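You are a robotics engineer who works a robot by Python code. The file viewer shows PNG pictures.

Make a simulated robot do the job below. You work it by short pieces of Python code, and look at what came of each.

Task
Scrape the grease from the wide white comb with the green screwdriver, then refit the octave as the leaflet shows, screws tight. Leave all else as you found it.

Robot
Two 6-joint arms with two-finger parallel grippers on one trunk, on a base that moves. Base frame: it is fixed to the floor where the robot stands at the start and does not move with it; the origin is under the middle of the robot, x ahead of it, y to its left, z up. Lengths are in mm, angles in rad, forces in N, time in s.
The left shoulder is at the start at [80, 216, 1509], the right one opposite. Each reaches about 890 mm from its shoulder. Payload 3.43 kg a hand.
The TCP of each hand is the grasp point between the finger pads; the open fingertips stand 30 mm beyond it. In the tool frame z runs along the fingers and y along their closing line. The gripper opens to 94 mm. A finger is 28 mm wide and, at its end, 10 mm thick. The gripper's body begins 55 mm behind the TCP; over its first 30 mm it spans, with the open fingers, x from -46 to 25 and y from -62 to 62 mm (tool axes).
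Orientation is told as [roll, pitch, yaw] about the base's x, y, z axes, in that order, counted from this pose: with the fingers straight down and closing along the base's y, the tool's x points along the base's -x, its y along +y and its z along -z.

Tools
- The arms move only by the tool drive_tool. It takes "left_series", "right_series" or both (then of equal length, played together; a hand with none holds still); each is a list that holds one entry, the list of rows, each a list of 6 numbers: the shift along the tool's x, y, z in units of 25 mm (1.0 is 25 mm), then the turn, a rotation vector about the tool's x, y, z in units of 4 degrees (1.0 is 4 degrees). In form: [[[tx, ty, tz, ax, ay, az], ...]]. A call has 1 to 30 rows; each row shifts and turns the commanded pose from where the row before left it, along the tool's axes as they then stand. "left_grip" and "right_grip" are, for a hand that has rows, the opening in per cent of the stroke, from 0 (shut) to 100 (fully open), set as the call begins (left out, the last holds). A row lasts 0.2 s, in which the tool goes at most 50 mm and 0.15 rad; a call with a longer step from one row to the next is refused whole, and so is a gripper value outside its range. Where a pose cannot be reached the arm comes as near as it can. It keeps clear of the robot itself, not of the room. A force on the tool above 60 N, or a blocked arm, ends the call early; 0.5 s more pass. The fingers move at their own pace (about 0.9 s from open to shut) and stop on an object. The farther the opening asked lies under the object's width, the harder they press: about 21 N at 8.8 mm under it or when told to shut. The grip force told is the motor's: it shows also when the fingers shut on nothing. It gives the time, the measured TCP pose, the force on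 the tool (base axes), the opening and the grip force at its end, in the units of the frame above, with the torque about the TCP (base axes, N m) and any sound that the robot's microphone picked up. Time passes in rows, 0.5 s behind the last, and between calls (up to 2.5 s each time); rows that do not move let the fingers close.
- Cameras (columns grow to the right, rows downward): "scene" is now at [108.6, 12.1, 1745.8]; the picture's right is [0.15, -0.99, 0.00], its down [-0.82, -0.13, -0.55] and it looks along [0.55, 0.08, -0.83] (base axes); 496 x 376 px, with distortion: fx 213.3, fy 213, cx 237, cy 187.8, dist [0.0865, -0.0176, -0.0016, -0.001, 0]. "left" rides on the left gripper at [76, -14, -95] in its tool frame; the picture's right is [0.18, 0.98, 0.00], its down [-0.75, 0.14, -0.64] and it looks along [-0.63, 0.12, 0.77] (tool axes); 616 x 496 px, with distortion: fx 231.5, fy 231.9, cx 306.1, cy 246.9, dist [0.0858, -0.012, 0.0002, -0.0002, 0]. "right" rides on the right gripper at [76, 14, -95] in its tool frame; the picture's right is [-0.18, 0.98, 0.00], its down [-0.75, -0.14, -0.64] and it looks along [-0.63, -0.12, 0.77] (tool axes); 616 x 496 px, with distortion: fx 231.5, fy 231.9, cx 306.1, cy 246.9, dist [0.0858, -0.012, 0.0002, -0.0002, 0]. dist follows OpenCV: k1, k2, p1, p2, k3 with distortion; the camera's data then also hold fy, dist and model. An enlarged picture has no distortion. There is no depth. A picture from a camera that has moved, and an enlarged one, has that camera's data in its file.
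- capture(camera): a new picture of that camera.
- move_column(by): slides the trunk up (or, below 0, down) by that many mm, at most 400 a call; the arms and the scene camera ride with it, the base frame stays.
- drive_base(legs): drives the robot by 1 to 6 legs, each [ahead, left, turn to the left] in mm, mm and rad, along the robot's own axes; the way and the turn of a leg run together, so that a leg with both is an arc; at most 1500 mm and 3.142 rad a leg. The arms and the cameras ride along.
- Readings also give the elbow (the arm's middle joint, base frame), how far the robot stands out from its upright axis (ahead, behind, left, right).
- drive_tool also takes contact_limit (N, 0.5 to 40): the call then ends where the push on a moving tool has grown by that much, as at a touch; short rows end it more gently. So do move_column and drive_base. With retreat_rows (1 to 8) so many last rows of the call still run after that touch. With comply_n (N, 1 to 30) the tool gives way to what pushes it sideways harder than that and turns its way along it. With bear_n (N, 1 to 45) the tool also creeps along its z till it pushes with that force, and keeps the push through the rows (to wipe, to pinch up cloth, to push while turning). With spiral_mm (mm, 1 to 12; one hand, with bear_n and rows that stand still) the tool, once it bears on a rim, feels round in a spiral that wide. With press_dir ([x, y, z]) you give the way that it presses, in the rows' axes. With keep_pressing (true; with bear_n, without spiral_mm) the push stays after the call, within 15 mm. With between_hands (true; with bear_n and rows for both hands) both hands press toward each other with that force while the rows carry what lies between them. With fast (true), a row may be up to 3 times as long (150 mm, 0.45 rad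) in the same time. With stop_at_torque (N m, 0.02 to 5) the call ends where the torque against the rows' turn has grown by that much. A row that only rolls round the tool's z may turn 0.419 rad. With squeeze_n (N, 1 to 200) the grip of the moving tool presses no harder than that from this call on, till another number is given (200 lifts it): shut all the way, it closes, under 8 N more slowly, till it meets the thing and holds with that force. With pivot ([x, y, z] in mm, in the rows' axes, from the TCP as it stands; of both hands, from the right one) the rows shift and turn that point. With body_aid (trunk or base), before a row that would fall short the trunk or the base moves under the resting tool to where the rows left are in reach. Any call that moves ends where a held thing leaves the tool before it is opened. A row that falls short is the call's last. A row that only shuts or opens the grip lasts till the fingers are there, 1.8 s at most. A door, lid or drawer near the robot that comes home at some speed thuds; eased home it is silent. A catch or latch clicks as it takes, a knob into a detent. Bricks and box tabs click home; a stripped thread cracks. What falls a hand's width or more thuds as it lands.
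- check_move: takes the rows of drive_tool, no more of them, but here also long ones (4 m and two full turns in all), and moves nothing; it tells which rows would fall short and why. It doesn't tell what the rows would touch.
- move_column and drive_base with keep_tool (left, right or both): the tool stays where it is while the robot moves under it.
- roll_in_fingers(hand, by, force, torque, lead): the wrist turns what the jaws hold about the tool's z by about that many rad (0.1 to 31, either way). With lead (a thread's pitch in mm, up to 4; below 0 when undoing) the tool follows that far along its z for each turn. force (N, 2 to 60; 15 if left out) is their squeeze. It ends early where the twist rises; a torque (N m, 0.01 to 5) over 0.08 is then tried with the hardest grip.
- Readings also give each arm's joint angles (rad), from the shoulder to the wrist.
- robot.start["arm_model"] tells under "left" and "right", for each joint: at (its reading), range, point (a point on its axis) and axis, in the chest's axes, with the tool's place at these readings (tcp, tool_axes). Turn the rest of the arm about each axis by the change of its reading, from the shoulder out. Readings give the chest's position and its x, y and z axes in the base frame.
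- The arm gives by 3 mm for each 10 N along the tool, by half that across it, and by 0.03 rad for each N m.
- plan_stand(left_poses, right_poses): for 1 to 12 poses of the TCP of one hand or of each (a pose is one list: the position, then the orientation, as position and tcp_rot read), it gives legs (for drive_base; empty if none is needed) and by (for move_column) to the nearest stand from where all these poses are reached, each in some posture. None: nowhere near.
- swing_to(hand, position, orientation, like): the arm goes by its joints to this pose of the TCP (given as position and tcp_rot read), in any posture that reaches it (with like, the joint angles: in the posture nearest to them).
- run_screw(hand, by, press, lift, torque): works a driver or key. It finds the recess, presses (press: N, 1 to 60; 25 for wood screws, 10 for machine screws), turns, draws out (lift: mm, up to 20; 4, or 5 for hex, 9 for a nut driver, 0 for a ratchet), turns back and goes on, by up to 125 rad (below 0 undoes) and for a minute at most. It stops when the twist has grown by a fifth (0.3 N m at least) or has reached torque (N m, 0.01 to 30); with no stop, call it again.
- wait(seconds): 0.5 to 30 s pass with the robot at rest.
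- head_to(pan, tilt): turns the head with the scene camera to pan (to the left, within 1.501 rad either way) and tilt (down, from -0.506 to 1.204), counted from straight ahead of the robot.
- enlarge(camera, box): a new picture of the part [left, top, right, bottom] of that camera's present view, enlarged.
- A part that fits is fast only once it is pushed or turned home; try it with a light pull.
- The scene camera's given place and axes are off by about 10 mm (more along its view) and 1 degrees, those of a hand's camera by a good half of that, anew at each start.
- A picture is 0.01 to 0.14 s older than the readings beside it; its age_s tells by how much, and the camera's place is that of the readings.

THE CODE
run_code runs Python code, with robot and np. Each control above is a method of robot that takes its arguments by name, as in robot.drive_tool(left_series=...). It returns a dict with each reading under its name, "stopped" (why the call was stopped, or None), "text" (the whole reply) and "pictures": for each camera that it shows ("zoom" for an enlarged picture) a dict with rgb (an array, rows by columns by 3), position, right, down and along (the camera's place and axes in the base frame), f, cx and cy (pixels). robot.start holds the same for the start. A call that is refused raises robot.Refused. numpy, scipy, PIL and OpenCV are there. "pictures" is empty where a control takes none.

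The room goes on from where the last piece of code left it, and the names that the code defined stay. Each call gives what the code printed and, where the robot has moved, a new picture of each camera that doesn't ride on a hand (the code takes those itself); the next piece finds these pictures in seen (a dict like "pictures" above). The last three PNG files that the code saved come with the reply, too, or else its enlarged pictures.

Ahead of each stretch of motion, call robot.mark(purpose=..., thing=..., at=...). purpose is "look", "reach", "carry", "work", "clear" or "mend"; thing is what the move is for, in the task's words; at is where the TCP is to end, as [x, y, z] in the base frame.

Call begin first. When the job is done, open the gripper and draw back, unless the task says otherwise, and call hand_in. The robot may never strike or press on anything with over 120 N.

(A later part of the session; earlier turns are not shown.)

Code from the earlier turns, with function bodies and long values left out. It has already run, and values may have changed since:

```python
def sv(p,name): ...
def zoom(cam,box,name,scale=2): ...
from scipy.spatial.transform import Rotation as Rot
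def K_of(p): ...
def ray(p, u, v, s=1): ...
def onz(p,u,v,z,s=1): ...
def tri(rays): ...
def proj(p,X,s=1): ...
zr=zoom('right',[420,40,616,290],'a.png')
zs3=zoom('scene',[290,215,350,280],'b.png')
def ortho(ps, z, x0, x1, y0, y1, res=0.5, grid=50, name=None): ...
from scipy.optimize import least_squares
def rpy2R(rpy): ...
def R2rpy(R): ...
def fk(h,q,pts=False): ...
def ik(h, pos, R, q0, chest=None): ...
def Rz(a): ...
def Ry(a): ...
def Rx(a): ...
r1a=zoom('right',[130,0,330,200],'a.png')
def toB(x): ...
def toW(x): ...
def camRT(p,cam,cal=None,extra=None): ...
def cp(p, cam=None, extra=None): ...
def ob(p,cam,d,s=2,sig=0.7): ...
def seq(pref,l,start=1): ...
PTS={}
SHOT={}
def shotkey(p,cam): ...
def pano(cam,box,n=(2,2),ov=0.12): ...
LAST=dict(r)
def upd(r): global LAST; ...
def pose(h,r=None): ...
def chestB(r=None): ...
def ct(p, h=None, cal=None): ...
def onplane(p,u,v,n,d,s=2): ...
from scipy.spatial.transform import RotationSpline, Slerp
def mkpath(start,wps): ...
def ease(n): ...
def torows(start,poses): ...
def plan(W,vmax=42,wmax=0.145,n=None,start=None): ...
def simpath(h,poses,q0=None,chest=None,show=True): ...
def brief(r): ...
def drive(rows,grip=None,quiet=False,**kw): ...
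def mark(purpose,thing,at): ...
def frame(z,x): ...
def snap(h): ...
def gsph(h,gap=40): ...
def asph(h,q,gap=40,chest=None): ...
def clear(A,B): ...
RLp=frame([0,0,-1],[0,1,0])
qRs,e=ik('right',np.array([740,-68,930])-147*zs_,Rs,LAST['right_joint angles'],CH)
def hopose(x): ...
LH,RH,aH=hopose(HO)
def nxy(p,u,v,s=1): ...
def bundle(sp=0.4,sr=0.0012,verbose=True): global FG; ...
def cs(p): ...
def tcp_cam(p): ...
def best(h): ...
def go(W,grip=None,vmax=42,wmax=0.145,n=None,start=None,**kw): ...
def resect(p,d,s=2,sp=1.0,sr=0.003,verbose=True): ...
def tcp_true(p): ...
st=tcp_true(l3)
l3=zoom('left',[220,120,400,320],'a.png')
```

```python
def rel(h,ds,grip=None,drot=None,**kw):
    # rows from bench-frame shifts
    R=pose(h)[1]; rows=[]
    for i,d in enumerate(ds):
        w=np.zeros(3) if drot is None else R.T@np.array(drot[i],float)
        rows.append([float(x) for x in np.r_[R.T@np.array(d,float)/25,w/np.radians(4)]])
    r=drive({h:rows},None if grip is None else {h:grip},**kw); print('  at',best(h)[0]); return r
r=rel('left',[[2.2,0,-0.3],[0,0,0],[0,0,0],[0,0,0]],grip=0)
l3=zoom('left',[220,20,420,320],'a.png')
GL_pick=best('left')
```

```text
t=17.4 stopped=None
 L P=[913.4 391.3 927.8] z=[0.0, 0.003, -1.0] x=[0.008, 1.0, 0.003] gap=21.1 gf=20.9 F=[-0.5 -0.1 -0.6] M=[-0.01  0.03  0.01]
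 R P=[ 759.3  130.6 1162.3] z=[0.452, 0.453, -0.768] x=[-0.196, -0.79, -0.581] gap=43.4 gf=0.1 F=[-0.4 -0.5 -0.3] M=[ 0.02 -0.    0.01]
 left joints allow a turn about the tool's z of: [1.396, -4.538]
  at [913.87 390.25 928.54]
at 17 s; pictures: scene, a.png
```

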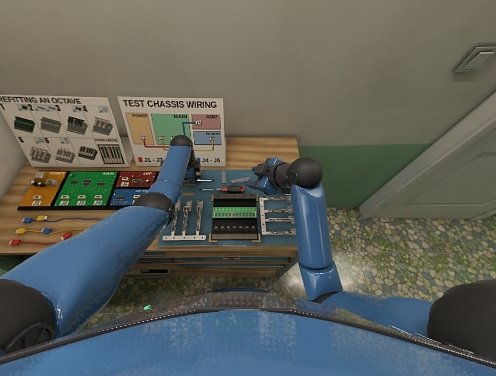

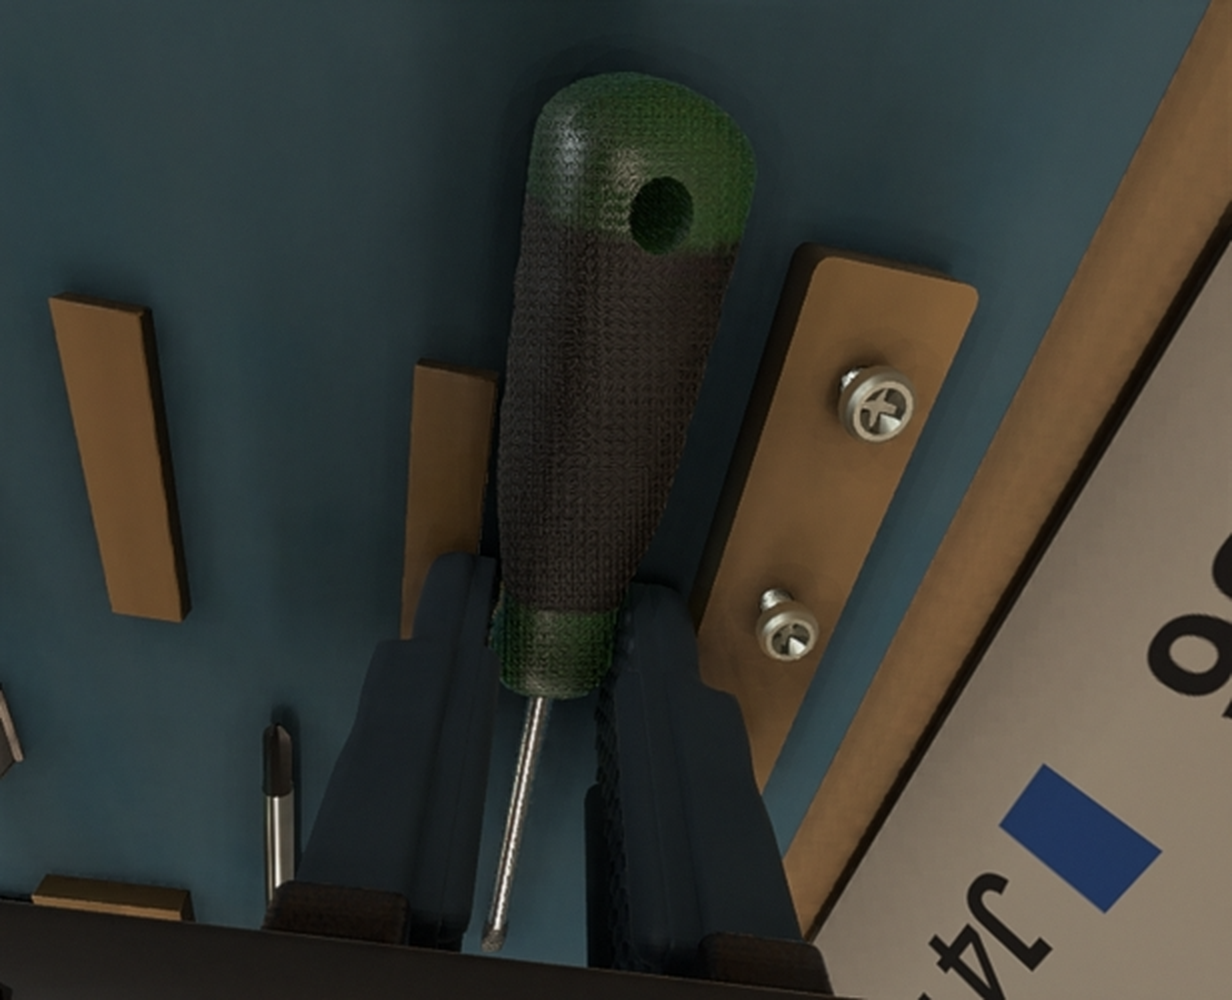

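```python
l3['cam']='left'; l3pick=l3
gt_L=np.array([-94,0,32.]); gb_L=np.array([77,0,22.6])
aL=(gt_L-gb_L)/np.linalg.norm(gt_L-gb_L)
# object frame in left tool: origin at butt, z along the driver, x toward left tool z
O_L=(gb_L,frame(aL,[0,0,1]))
DEP=24   # right TCP lies this far in from the butt
RH=(RH[0],RH[1])
butt=RH[0]-DEP*aH
RLh=RH[1]@O_L[1].T; LH=(butt-RLh@gb_L,RLh)
W={'left':[(np.array([912,388,975.]),RLp),(np.array([880,310,1040.]),Slerp([0,1],Rot.from_matrix([RLp,RLh]))(0.45).as_matrix()),LH]}
out,rows=plan(W)
QL=simpath('left',out['left']); SR=asph('right',LAST['right_joint angles'],44)
def rod(P,R,a,b,r,n=12): return np.c_[P+(a+(b-a)*np.linspace(0,1,n)[:,None])@R.T,np.full(n,r)]
for (P,R),q in list(zip(out['left'],QL))[::2]:
    print(P,P+R@gt_L,P+R@gb_L,round(clear(asph('left',q,22),SR)),round(clear(rod(P,R,gb_L,gt_L,13),SR)))
```

```text
left rows 23 worst 0.0 max dq 0.16 end [-0.04  0.42  0.    1.24  0.9  -1.76  1.18] | min [-0.06  0.42  0.    0.75 -0.   -1.93 -1.55] max [-0.02  0.77  0.    1.24  0.9  -1.42  1.18]
[913.08 390.63 941.29] [912.5  296.7  909.07] [913.56 467.68 918.86] 183 296
[911.08 385.73 982.33] [915.67 291.8  950.45] [905.88 462.53 959.64] 183 264
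[ 905.33  371.32 1006.84] [928.9  280.61 974.02] [878.76 443.96 985.49] 179 248
[ 897.47  351.65 1022.97] [938.39 268.69 986.88] [ 851.52  415.09 1005.54] 177 238
[ 888.71  330.24 1033.15] [944.02 258.93 991.73] [ 826.84  380.11 1021.95] 168 229
[ 880.25  310.56 1039.82] [945.91 253.94 991.41] [ 807.16  343.55 1036.68] 160 199
[ 872.32  293.2  1045.27] [943.48 253.18 988.76] [ 793.55  307.28 1051.4 ] 150 159
[ 864.23  276.13 1050.04] [935.63 253.35 984.91] [ 785.76  270.7  1065.94] 144 120
[ 855.98  259.36 1053.88] [922.34 253.14 980.28] [ 783.76  235.32 1079.31] 134 85
[ 847.56  242.9  1056.54] [903.99 251.32 975.27] [ 787.07  202.59 1090.52] 115 58
[ 840.06  228.78 1057.7 ] [884.36 247.53 970.83] [ 793.63  177.1  1097.86] 100 46
[ 836.8   222.82 1057.82] [875.11 245.11 968.96] [ 797.27  167.27 1100.16] 94 44
at 17 s; pictures: none, as the robot has not moved
```

```python
mark('carry','green screwdriver',LH[0])
r=go(W)
l4=zoom('left',[220,20,420,320],'a.png'); l4['cam']='left'
r4=zoom('right',[220,100,440,290],'b.png'); r4['cam']='right'
s4=zoom('scene',[200,140,290,208],'c.png'); s4['cam']='scene'
```

```text
t=22.5 stopped=None
 L P=[ 837.2  222.8 1058.2] z=[-0.164, -0.766, -0.622] x=[-0.464, -0.496, 0.734] gap=21.1 gf=21.2 F=[-0.4 -0.6 -0.9] M=[-0.02  0.02  0.02]
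 R P=[ 759.8  130.7 1162.1] z=[0.452, 0.453, -0.768] x=[-0.196, -0.79, -0.581] gap=43.4 gf=0.0 F=[0.5 1.1 0.4] M=[ 0.01 -0.    0.01]
 left joints allow a turn about the tool's z of: [4.189, -1.745]
  at left [ 836.52  222.99 1058.24] err [-0.29  0.18  0.42] [-0.004, -0.001, 0.004]
at 22 s; pictures: scene, a.png, b.png, c.png
```

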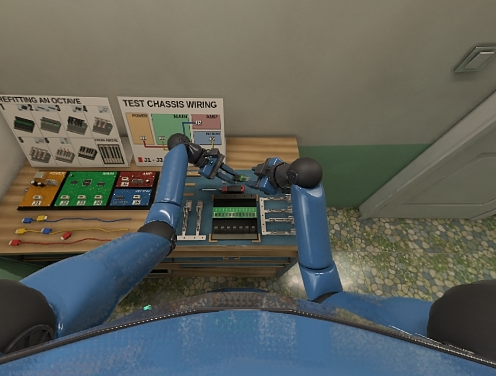

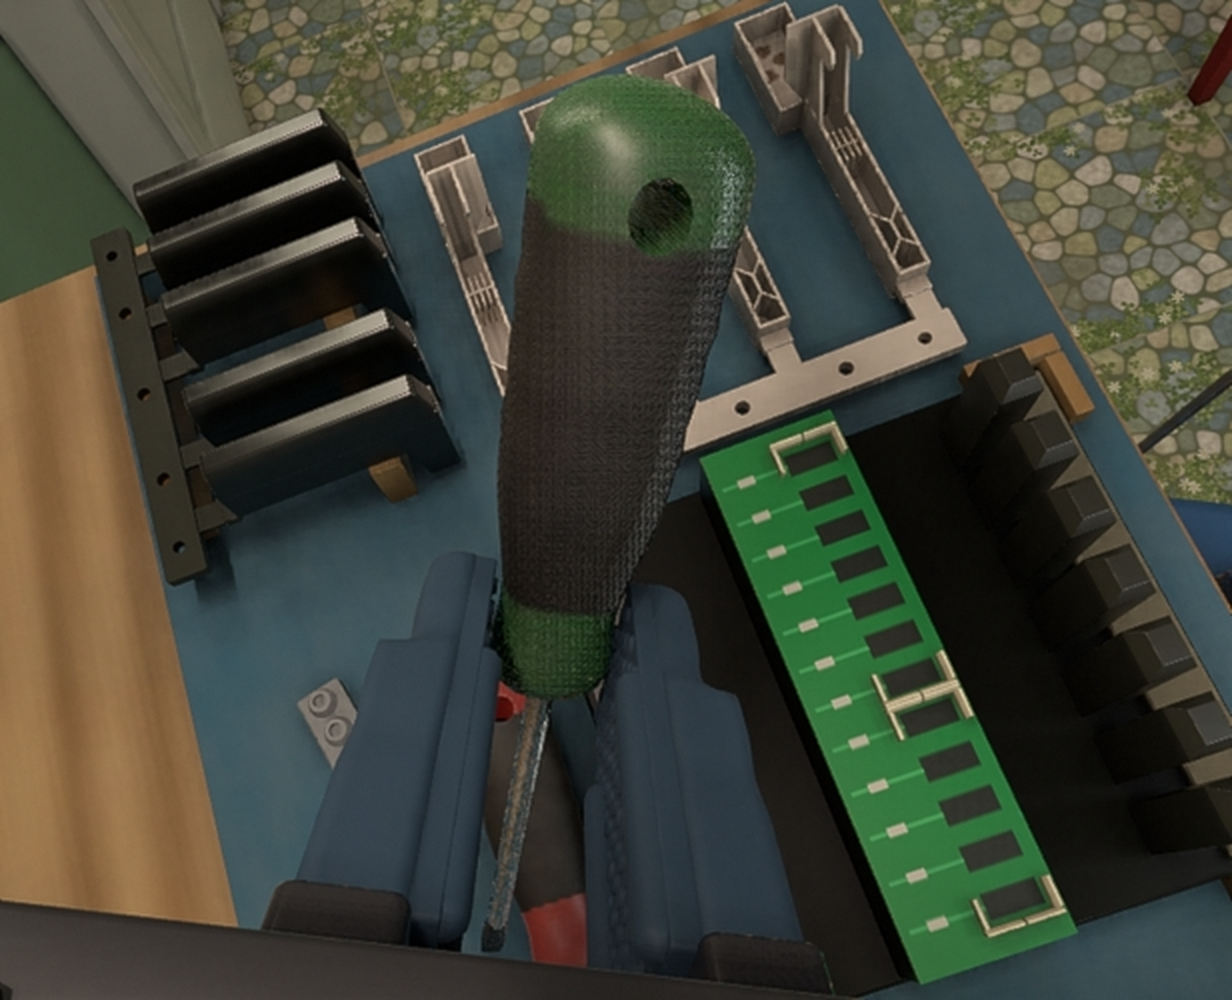

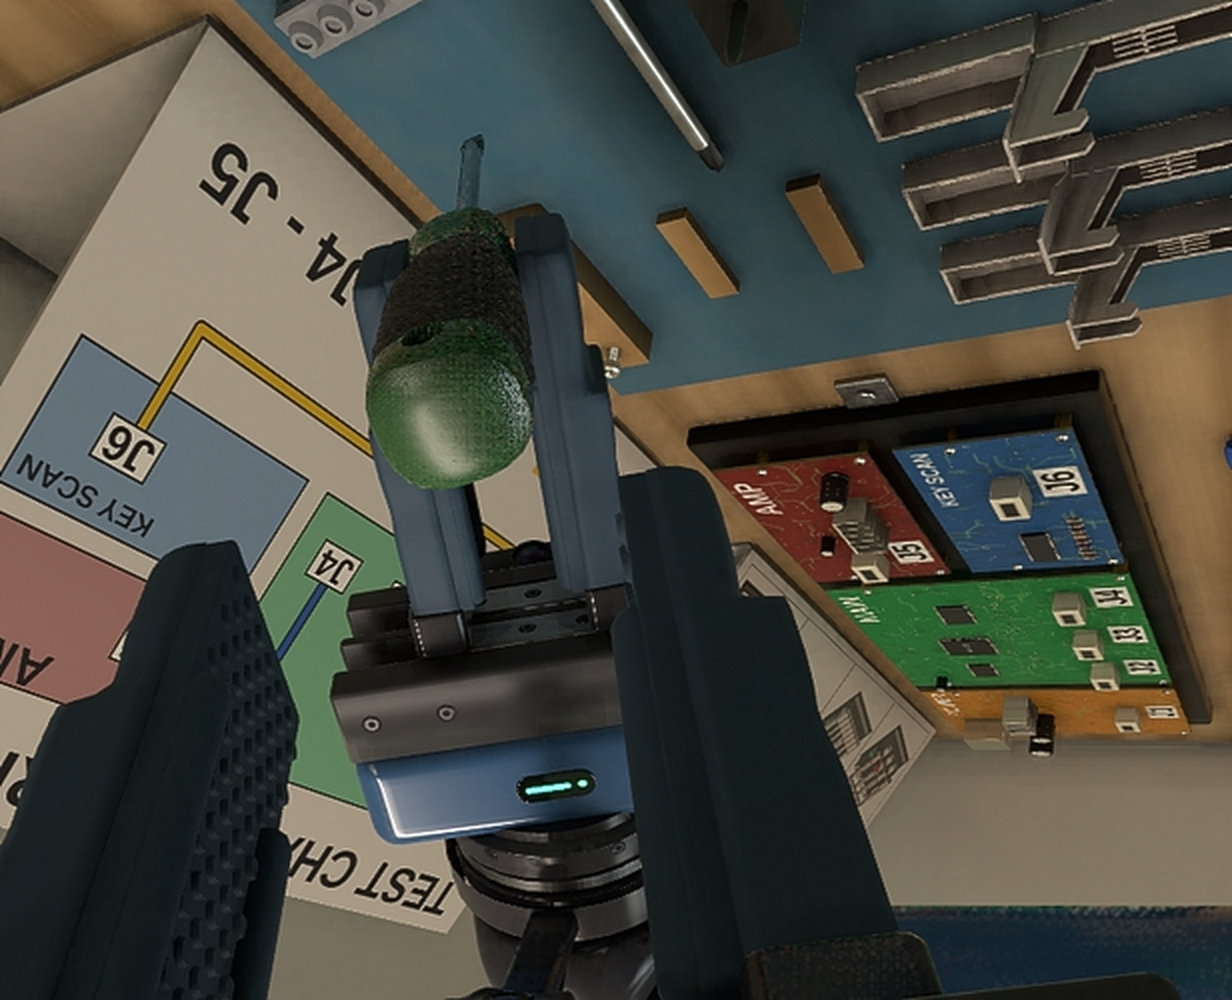

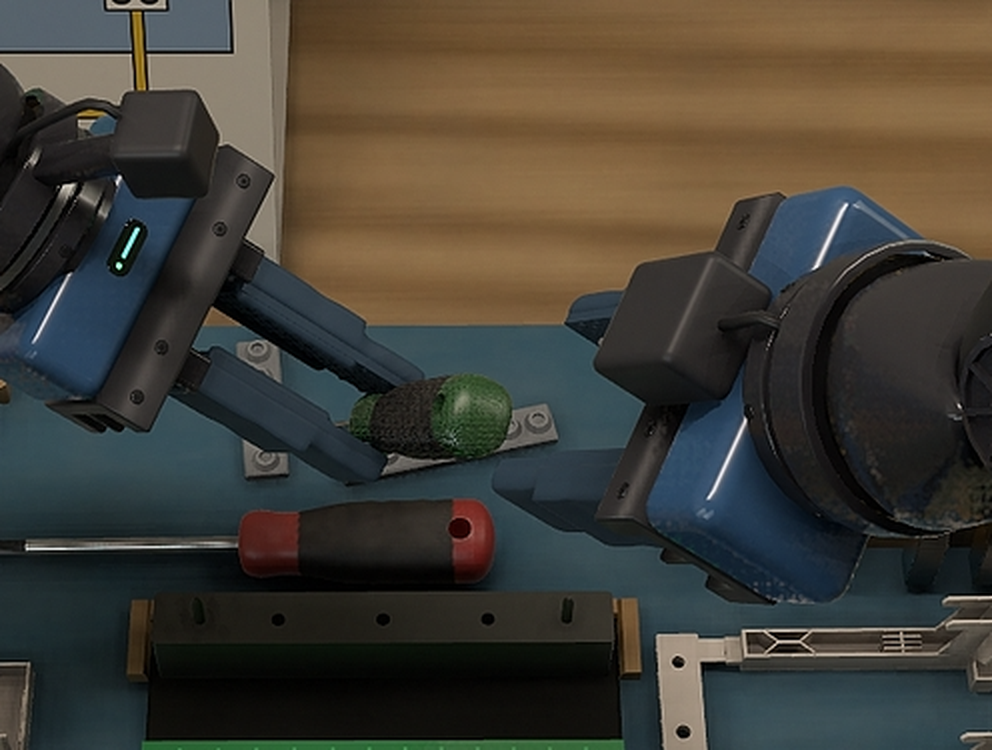

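```python
ob(l4,'left',{**seq('K',[(178,547),(163,479),(143,393),(125,313),(111,256)]),**seq('W',[(924,337),(846,368),(742,407)]),**seq('D',[(937,923),(917,875),(897,830),(877,786),(858,742),(841,702),(824,663),(808,625),(792,588),(777,552),(762,517),(746,483)]),'pFR':(831,411),'pBR':(700,459),'pFL':(1077,934),'pBL':(920,985),'B7':(321,702),'B6':(337,732)})
sd=bundle()
for k in['K1','K3','K5','W1','W5','H2','P1','D1','D12','S1','nh1']: print(k,PTS[k])
TL,RL_=tcp_true(l4); TR,RR_=tcp_true(r4)
tipW=tri([ray(cs(l4),491,948,2),ray(cs(r4),472,137,2)]); holeW=tri([ray(cs(l4),661,215,2),ray(cs(r4),421,335,2)])
print('tip',tipW,TL+RL_@gt_L,'hole',holeW, 'hole in L',RL_.T@(holeW[0]-TL))
print(proj(cs(r4),[TL+RL_@gb_L,TL+RL_@gt_L,TL+RL_@(gb_L+12*aL)],2),proj(cs(s4),[TL+RL_@(gb_L+12*aL)],2))
print('in R',RR_.T@(TL+RL_@gb_L-TR),RR_.T@(TL+RL_@gt_L-TR))
```

```text
rms 0.47775407580278845 fingers [13.41  1.04 29.42] res [-0.25 -0.01  0.91 -0.93 -0.21  1.31  1.21 -0.55  0.29 -0.43 -0.98  1.03
 -0.71  0.31  0.51  0.18  0.39  0.32 -0.48 -0.55 -0.08 -0.42]
left [3.55 0.58 1.68] [11.14  0.59 -3.04] sd [0.24 0.47 0.57] [1.57 1.31 1.14]
right [ 4.92 -1.36 -8.96] [-9.05  6.14 -1.94] sd [0.28 0.47 0.58] [1.89 1.44 1.12]
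scene [-0.07  5.27 13.18] [ 4.51 -7.74 -2.71] sd [1.9  1.95 1.29] [2.12 2.05 1.46]
  shot left [ 420.  302. 1148.] [-0.05 -0.55  0.77] [ 1.9  -0.58 -0.74]
  shot left [ 584.  632. 1146.] [-0.08  0.2  -0.25] [-0.83  0.08 -0.77]
  shot left [ 752.  429. 1177.] [0.02 0.04 0.15] [-0.15  0.71  1.5 ]
  shot left [ 776.  657. 1068.] [ 0.04 -0.13 -0.19] [ 0.03 -0.4   0.13]
  shot right [ 556.  -89. 1223.] [ 0.16  0.03 -0.14] [0.16 0.88 0.3 ]
  shot right [ 664.  186. 1185.] [-0.41  0.49 -0.47] [-0.98 -0.74  0.37]
  shot right [ 804.  281. 1224.] [ 0.13 -0.19  0.03] [ 0.28 -0.26 -1.2 ]
  shot scene [  99.   64. 1766.] [0.05 0.   0.01] [-0.03 -0.   -0.36]
  shot scene [ 342.  268. 1741.] [-0.05  0.01  0.  ] [ 0.05 -0.03  0.34]
K1 [955.88  67.76 916.57]
K3 [956.3  -2.3 916.5]
K5 [956.56 -72.01 916.46]
W1 [671.94  84.92 900.78]
W5 [811.98  86.65 900.49]
H2 [816.02 202.   928.12]
P1 [815.62 271.86 944.61]
D1 [756.7  277.31 922.16]
D12 [757.32 125.78 922.57]
S1 [947.89 443.03 915.46]
nh1 [809.61 456.41 902.84]
tip (array([873.13, 245.28, 968.07]), [0.32123219259280567, 0.3212321925928156]) [874.46 245.15 969.16] hole (array([ 799.83,  164.82, 1084.04]), [3.1416935110603155, 3.141693511060345]) hole in L [64.78  0.67 34.58]
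[[449.94 437.19]
 [465.6  141.79]
 [451.69 404.02]] [[465.09 420.37]]
in R [-1.18 -0.95 78.73] [ -1.44  -0.93 249.99]
at 22 s; pictures: none, as the robot has not moved
```

```python
tgR=TR+RR_@np.array([-1.5,-1.2,78.7+27])
mark('reach','green screwdriver',tgR)
r=go({'right':[(tgR,RR_)]},start={'right':(TR,RR_)},vmax=25)
r5=zoom('right',[220,100,440,290],'b.png'); r5['cam']='right'
l5=zoom('left',[200,0,440,260],'a.png'); l5['cam']='left'
```

```text
t=24.3 stopped=None
 L P=[ 836.9  222.7 1058.1] z=[-0.164, -0.766, -0.622] x=[-0.464, -0.496, 0.734] gap=21.1 gf=21.5 F=[-0.2 -0.1  0.9] M=[ 0.   -0.03 -0.01]
 R P=[ 809.1  180.4 1081.7] z=[0.454, 0.451, -0.768] x=[-0.197, -0.79, -0.58] gap=43.4 gf=0.2 F=[ 0.1 -1.2  0.1] M=[-0.02  0.    0.01]
 right joints allow a turn about the tool's z of: [3.84, -2.094]
  at right [ 808.44  180.53 1081.94] err [-0.8   0.54  1.78] [0.002, -0.0, 0.001]
at 24 s; pictures: scene, b.png, a.png
```

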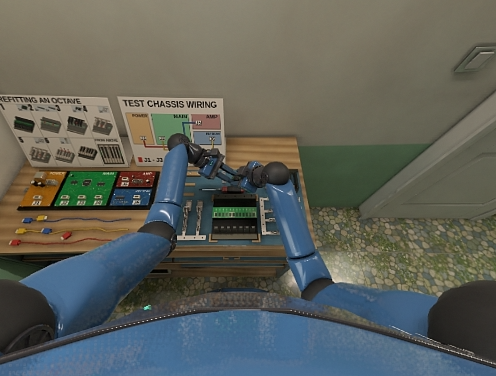

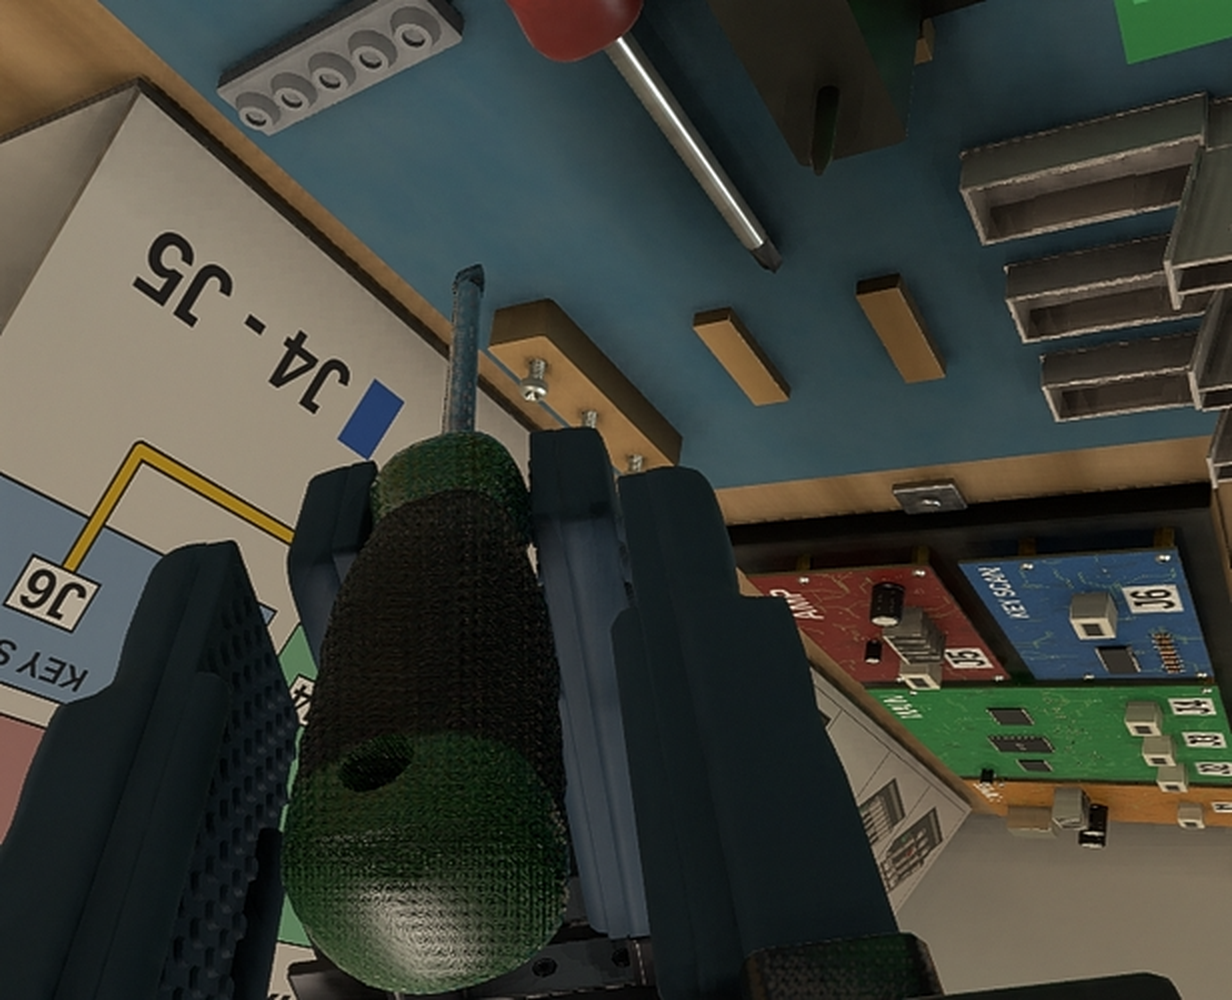

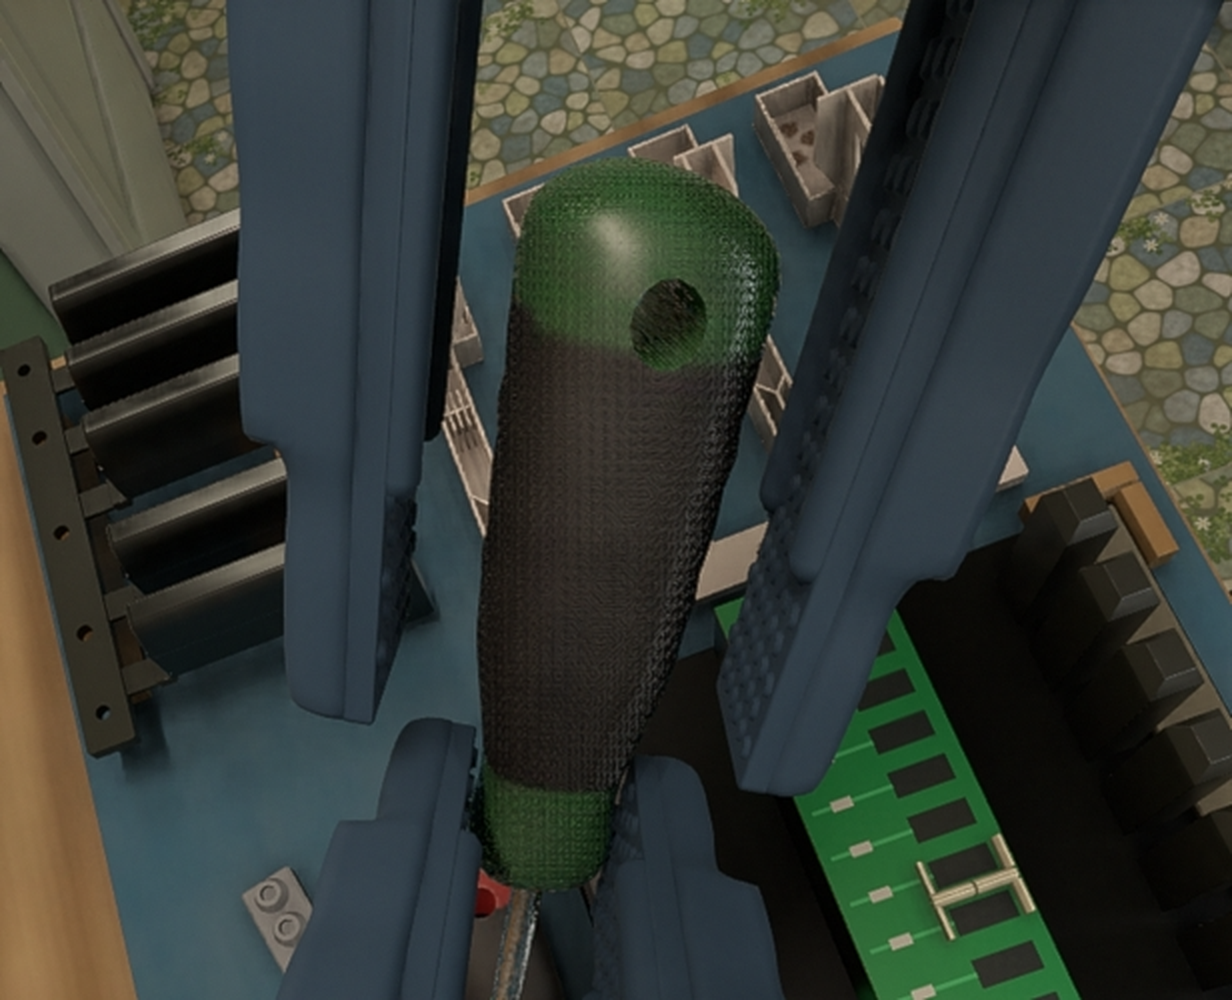

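```python
q=ct(l5)
for zz_ in (10,12.6,15): 
    a=onplane(q,373,722,[0,0,1],zz_);b=onplane(q,741,792,[0,0,1],zz_); print(zz_,a,b,np.linalg.norm(a-b),(a+b)/2)
a=onplane(q,515,280,[0,0,1],23.5);b=onplane(q,776,290,[0,0,1],23.5);print(a,b)
```

```text
10 [ 21.69 -23.14  10.  ] [20.73 22.31 10.  ] 45.460656644664766 [21.21 -0.41 10.  ]
12.6 [ 20.34 -23.46  12.6 ] [19.36 23.13 12.6 ] 46.59844981807273 [19.85 -0.16 12.6 ]
15 [ 19.1  -23.75  15.  ] [18.1  23.89 15.  ] 47.64872043968009 [18.6   0.07 15.  ]
[ 66.02 -13.68  23.5 ] [70.12 12.51 23.5 ]
at 24 s; pictures: none, as the robot has not moved
```

```python
r=drive({'right':[[1.5/25,0,0.5/25,0,0,0]]+[[0.]*6]*3},grip={'right':0})
r5=zoom('right',[270,130,370,210],'b.png'); r5['cam']='right'
l5=zoom('left',[200,0,440,320],'a.png'); l5['cam']='left'
HOL=best('left');HOR=best('right')
```

```text
t=25.3 stopped=None
 L P=[ 837.1  222.7 1058. ] z=[-0.165, -0.766, -0.621] x=[-0.463, -0.496, 0.735] gap=21.1 gf=21.1 F=[ 0.6  0.4 -0.1] M=[0.05 0.03 0.  ]
 R P=[ 808.3  177.5 1081.1] z=[0.453, 0.454, -0.767] x=[-0.195, -0.789, -0.583] gap=26.1 gf=21.3 F=[ 0.6 -1.1  0.4] M=[-0.01  0.01  0.06]
 right joints allow a turn about the tool's z of: [3.84, -2.094]
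at 25 s; pictures: scene, b.png, a.png
```

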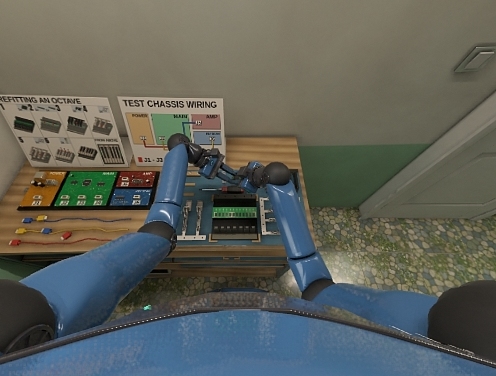

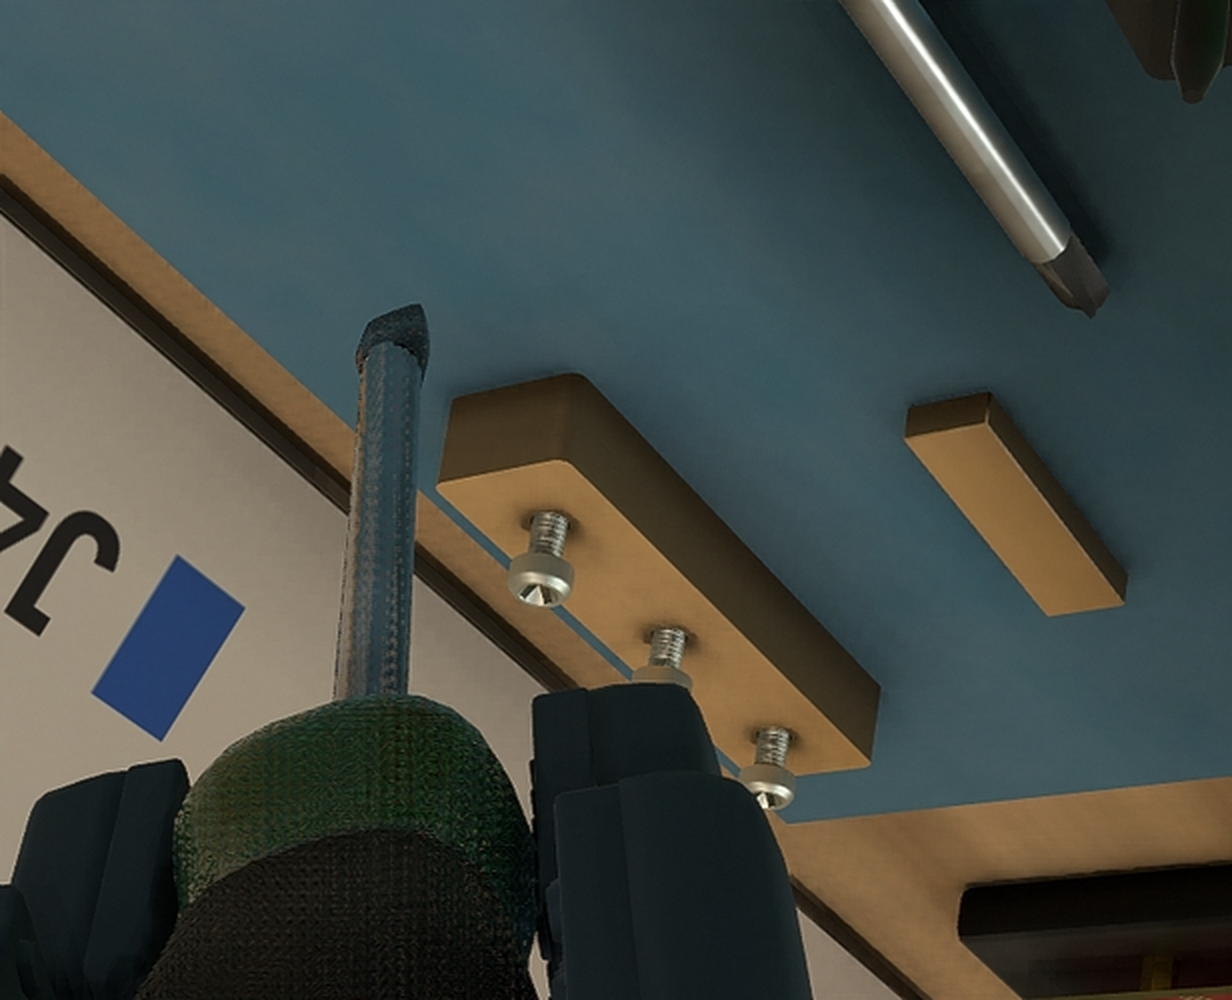

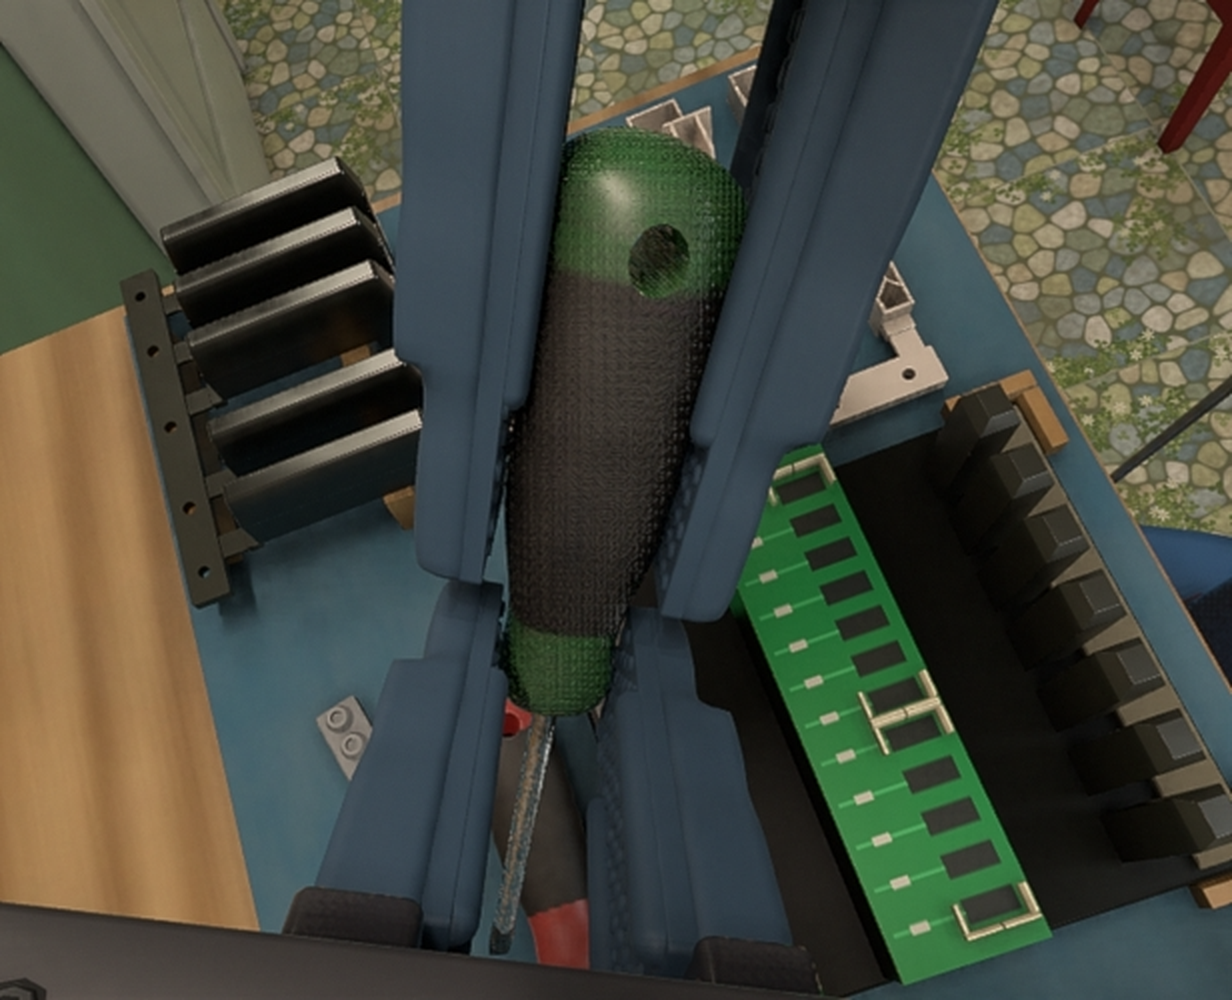

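```python
q=ct(r5); e1=onplane(q,372,318,[0,0,1],145);e2=onplane(q,421,304,[0,0,1],145); print(e1,e2,np.degrees(np.arctan2((e2-e1)[0],(e2-e1)[1])))
print('tip by L', HOR[1].T@(HOL[0]+HOL[1]@gt_L-HOR[0]))
r1a['cam']='right'
ortho([cs(zr)],893.5,645,845,-95,105,res=0.18,grid=10,name='a.png')
ortho([cs(zr)],903,645,845,-95,105,res=0.18,grid=10,name='b.png')
ortho([cs(zs3)],903,645,845,-95,105,res=0.18,grid=10,name='c.png')
```

```text
[ -0.7   -0.18 145.  ] [ -0.29   4.1  145.  ] 5.384213923778331
tip by L [ -0.51   0.44 146.18]
at 25 s; pictures: a.png, b.png, c.png
```

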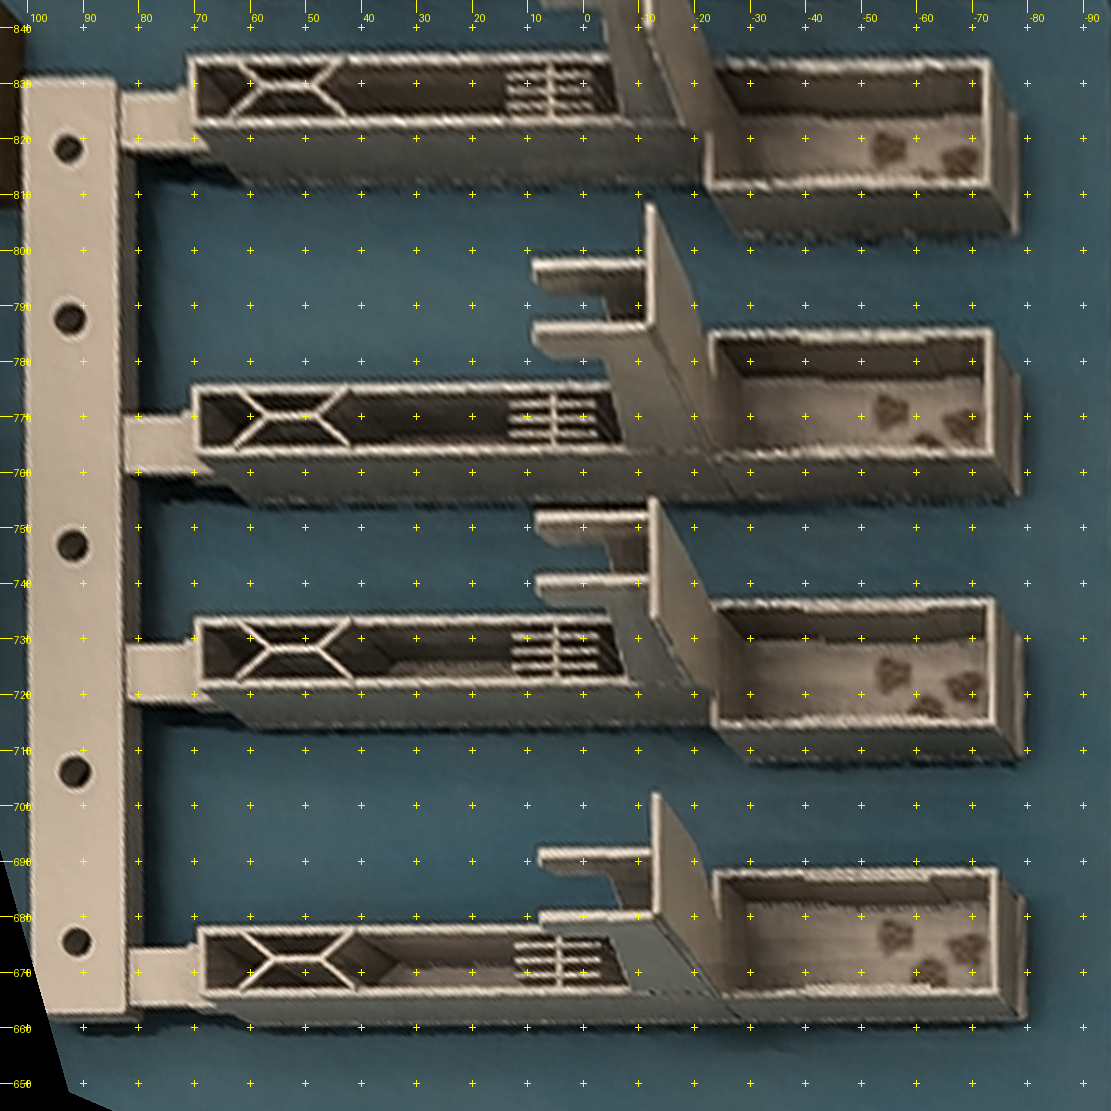

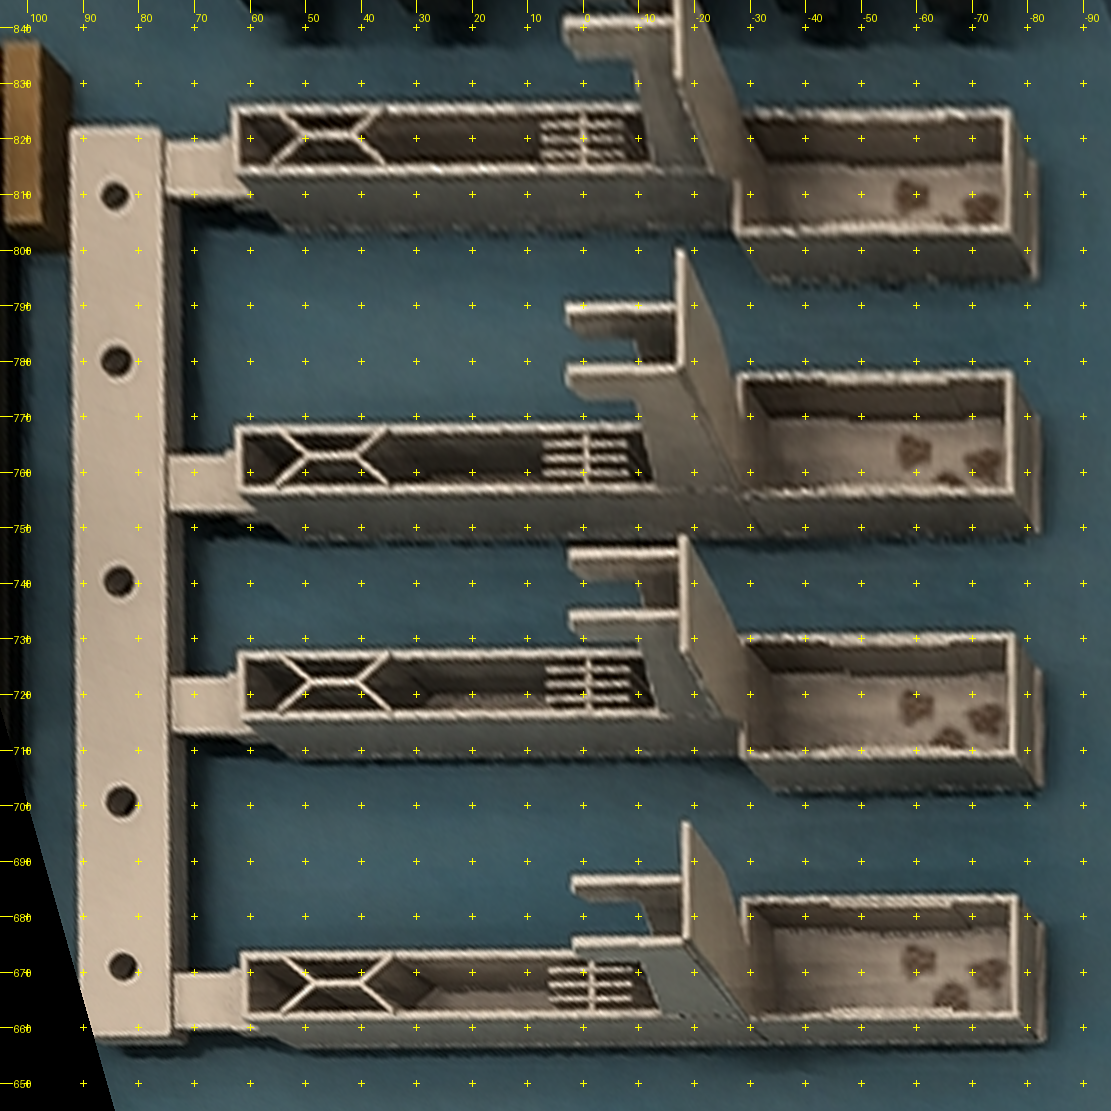

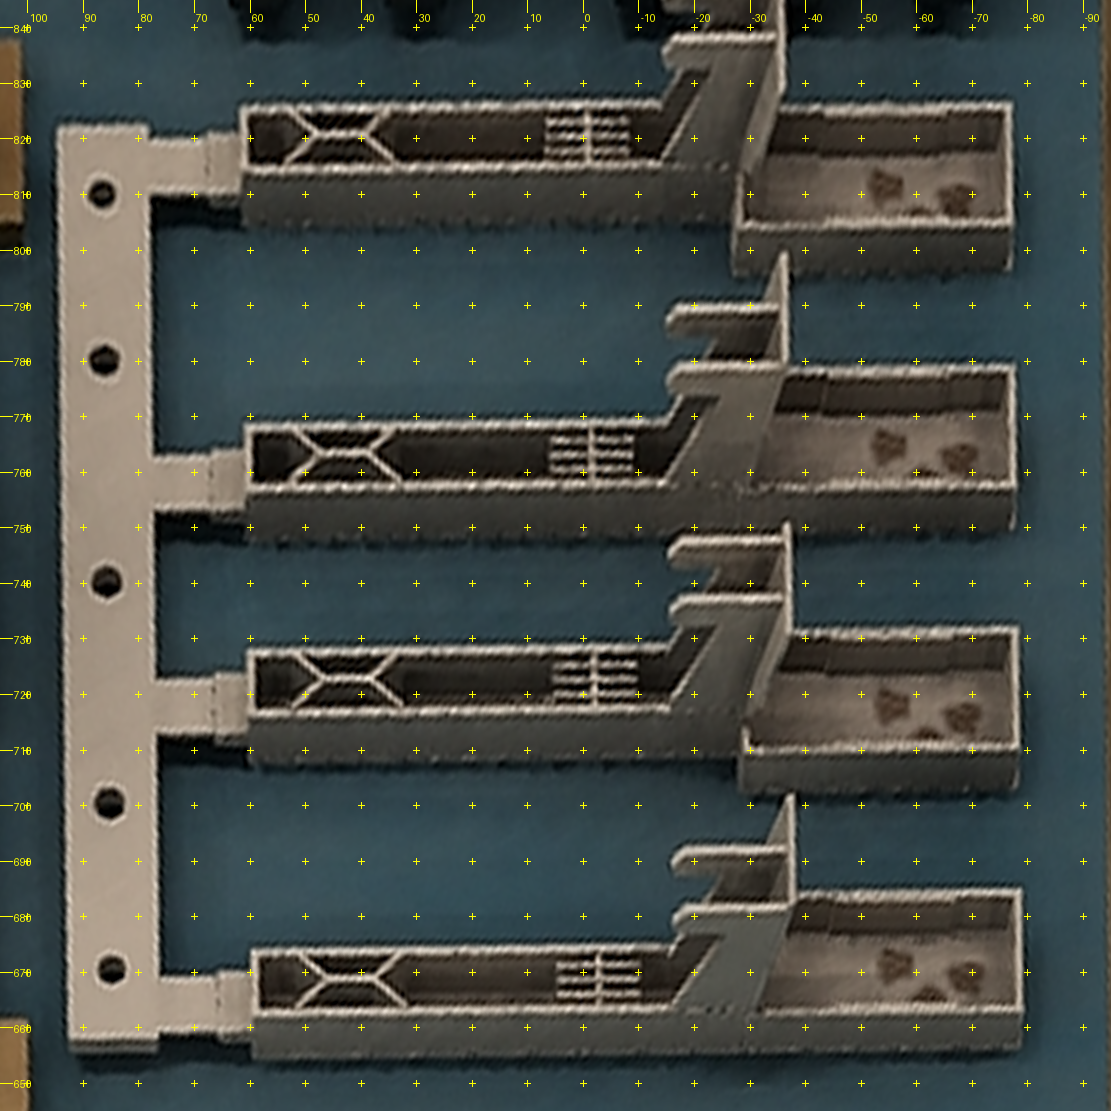

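```python
gt_R=np.array([-0.5,1.5,145.5]); be=np.radians(5)
def scr_frame(fw,lean):
    z=Ry(-np.radians(fw))@Rx(np.radians(lean))@np.array([0,0,-1.])
    R=frame(z,[0,-1,0]); return R@Rz(be+np.radians(-0.7))
for fw in(0,3,6,9):
  for lean in (5,10,15):
    Rs=scr_frame(fw,lean); o=[]
    for tip in[(673,-72,894),(673,-62,915),(815,-62,915)]:
        q,e=ik('right',np.array(tip)-Rs@gt_R,Rs,qRs,chestB()); o.append((round(q[5],2),round(e,1)))
    print(fw,lean,np.array(o).ravel())
Rs=scr_frame(6,10); print(Rs@np.array([np.sin(be),np.cos(be),0]))
tl=np.radians(32); RLk=frame([0,-np.sin(tl),-np.cos(tl)],[0,-1,0])
# lowest fingertip corner 1.5 mm over the mat, at v=38
low=np.array([722.6,40,893.7]); PLk=low-RLk@np.array([-14,0,30]); print(PLk)
qLk,e=ik('left',PLk,RLk,LAST['left_joint angles'],chestB()); print(qLk,e)
for tip in[(673,-52,894),(720,-52,894),(768,-52,894),(815,-52,894)]:
    q,e=ik('right',np.array(tip)-Rs@gt_R,Rs,qRs,chestB()); print(tip,q,round(clear(asph('left',qLk,12),asph('right',q,26))))
```

```text
0 5 [-2.01  2.   -2.01 13.1  -1.98  0.  ]
0 10 [-2.01  5.   -2.01 15.7  -1.98  0.  ]
0 15 [-2.01  8.5  -2.01 18.7  -1.98  0.  ]
3 5 [-1.97  0.   -2.01  4.4  -1.95  0.  ]
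3 10 [-1.99  0.   -2.01  7.4  -1.95  0.  ]
3 15 [-2.01  1.   -2.01 11.   -1.95  0.  ]
6 5 [-1.91  0.   -1.98  0.   -1.91  0.  ]
6 10 [-1.94  0.   -2.    0.   -1.92  0.  ]
6 15 [-1.97  0.   -2.01  3.   -1.92  0.  ]
9 5 [-1.85  0.   -1.92  0.   -1.87  0.  ]
9 10 [-1.88  0.   -1.94  0.   -1.88  0.  ]
9 15 [-1.92  0.   -1.98  0.   -1.89  0.  ]
[-0.99 -0.01 -0.11]
[722.6   44.02 926.56]
[-0.61  0.23  0.    1.26  0.49 -1.19  2.07] 1.1280416534118708e-13
(673, -52, 894) [ 0.3  -0.17  0.    2.15  0.21 -1.92 -1.73] 72
(720, -52, 894) [ 0.26 -0.04  0.    2.02  0.21 -1.92 -1.69] 65
(768, -52, 894) [ 0.22  0.08  0.    1.88  0.2  -1.89 -1.66] 59
(815, -52, 894) [ 0.2   0.2   0.    1.73  0.2  -1.85 -1.64] 57
at 25 s; pictures: none, as the robot has not moved
```

```python
Rs=scr_frame(7,10)
def sl(Ra,Rb,t): return Slerp([0,1],Rot.from_matrix([Ra,Rb]))(t).as_matrix()
def tipose(tip,R,off): return (np.array(tip,float)-R@off,R)
Lpre=(PLk-28*RLk[:,2],RLk)
W={'left':[(HOL[0]-35*HOL[1][:,2],HOL[1]),(np.array([790,200,1060.]),sl(HOL[1],RLk,0.5)),(np.array([728,85,985.]),RLk),Lpre],
   'right':[tipose([850,195,965],sl(HOR[1],Rs,0.1),gt_R),tipose([745,20,960],sl(HOR[1],Rs,0.75),gt_R),tipose([690,-58,938],Rs,gt_R),tipose([673.5,-64,914],Rs,gt_R)]}
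out,rows=plan(W,start={'left':HOL,'right':HOR})
QL=simpath('left',out['left']);QR=simpath('right',out['right'])
for (P,R),(P2,R2),a,b in zip(out['left'],out['right'],QL,QR):
    SL=asph('left',a,36); print(P,P2+R2@gt_R,round(clear(SL,asph('right',b,26))),round(clear(SL,rod(P2,R2,np.array([0,0,60.]),gt_R,3))),b[5].round(2))
```

```text
left rows 12 worst 0.0 max dq 0.15 end [-0.58  0.19  0.    1.38  0.48 -1.28  2.09] | min [-0.58  0.15  0.    1.26  0.48 -1.83  1.19] max [ 0.01  0.43  0.    1.65  0.91 -1.28  2.09]
right rows 12 worst 6.9 max dq 0.14 end [ 0.35 -0.15  0.    2.2   0.22 -1.98 -1.76] | min [-0.3  -0.15  0.    1.93  0.22 -2.01 -1.76] max [ 0.35  0.05  0.    2.22  0.36 -1.36 -0.89]
[ 839.03  232.99 1065.87] [869.39 236.1  968.48] 17 24 -1.36
[ 841.89  248.12 1078.31] [861.12 218.05 966.93] 48 53 -1.39
[ 838.32  246.59 1078.56] [847.75 191.02 964.4 ] 73 74 -1.46
[ 818.62  229.38 1072.16] [826.07 153.04 961.17] 88 85 -1.58
[ 795.12  206.08 1062.71] [803.69 114.71 960.88] 98 90 -1.7
[ 777.2   182.36 1051.35] [780.58  76.32 961.54] 111 97 -1.82
[ 758.97  153.25 1035.16] [756.73  38.15 961.15] 110 100 -1.93
[ 742.5   122.2  1015.17] [732.56  -0.42 957.54] 105 102 -2.01
[730.48  93.25 992.62] [707.38 -39.99 947.61] 103 108 -2.01
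[725.49  75.01 973.66] [688.67 -58.71 936.96] 100 107 -2.01
[723.3   64.11 958.3 ] [678.59 -63.07 922.89] 97 102 -2.01
[722.6   58.86 950.31] [673.5 -64.  914. ] 95 99 -1.98
at 25 s; pictures: none, as the robot has not moved
```

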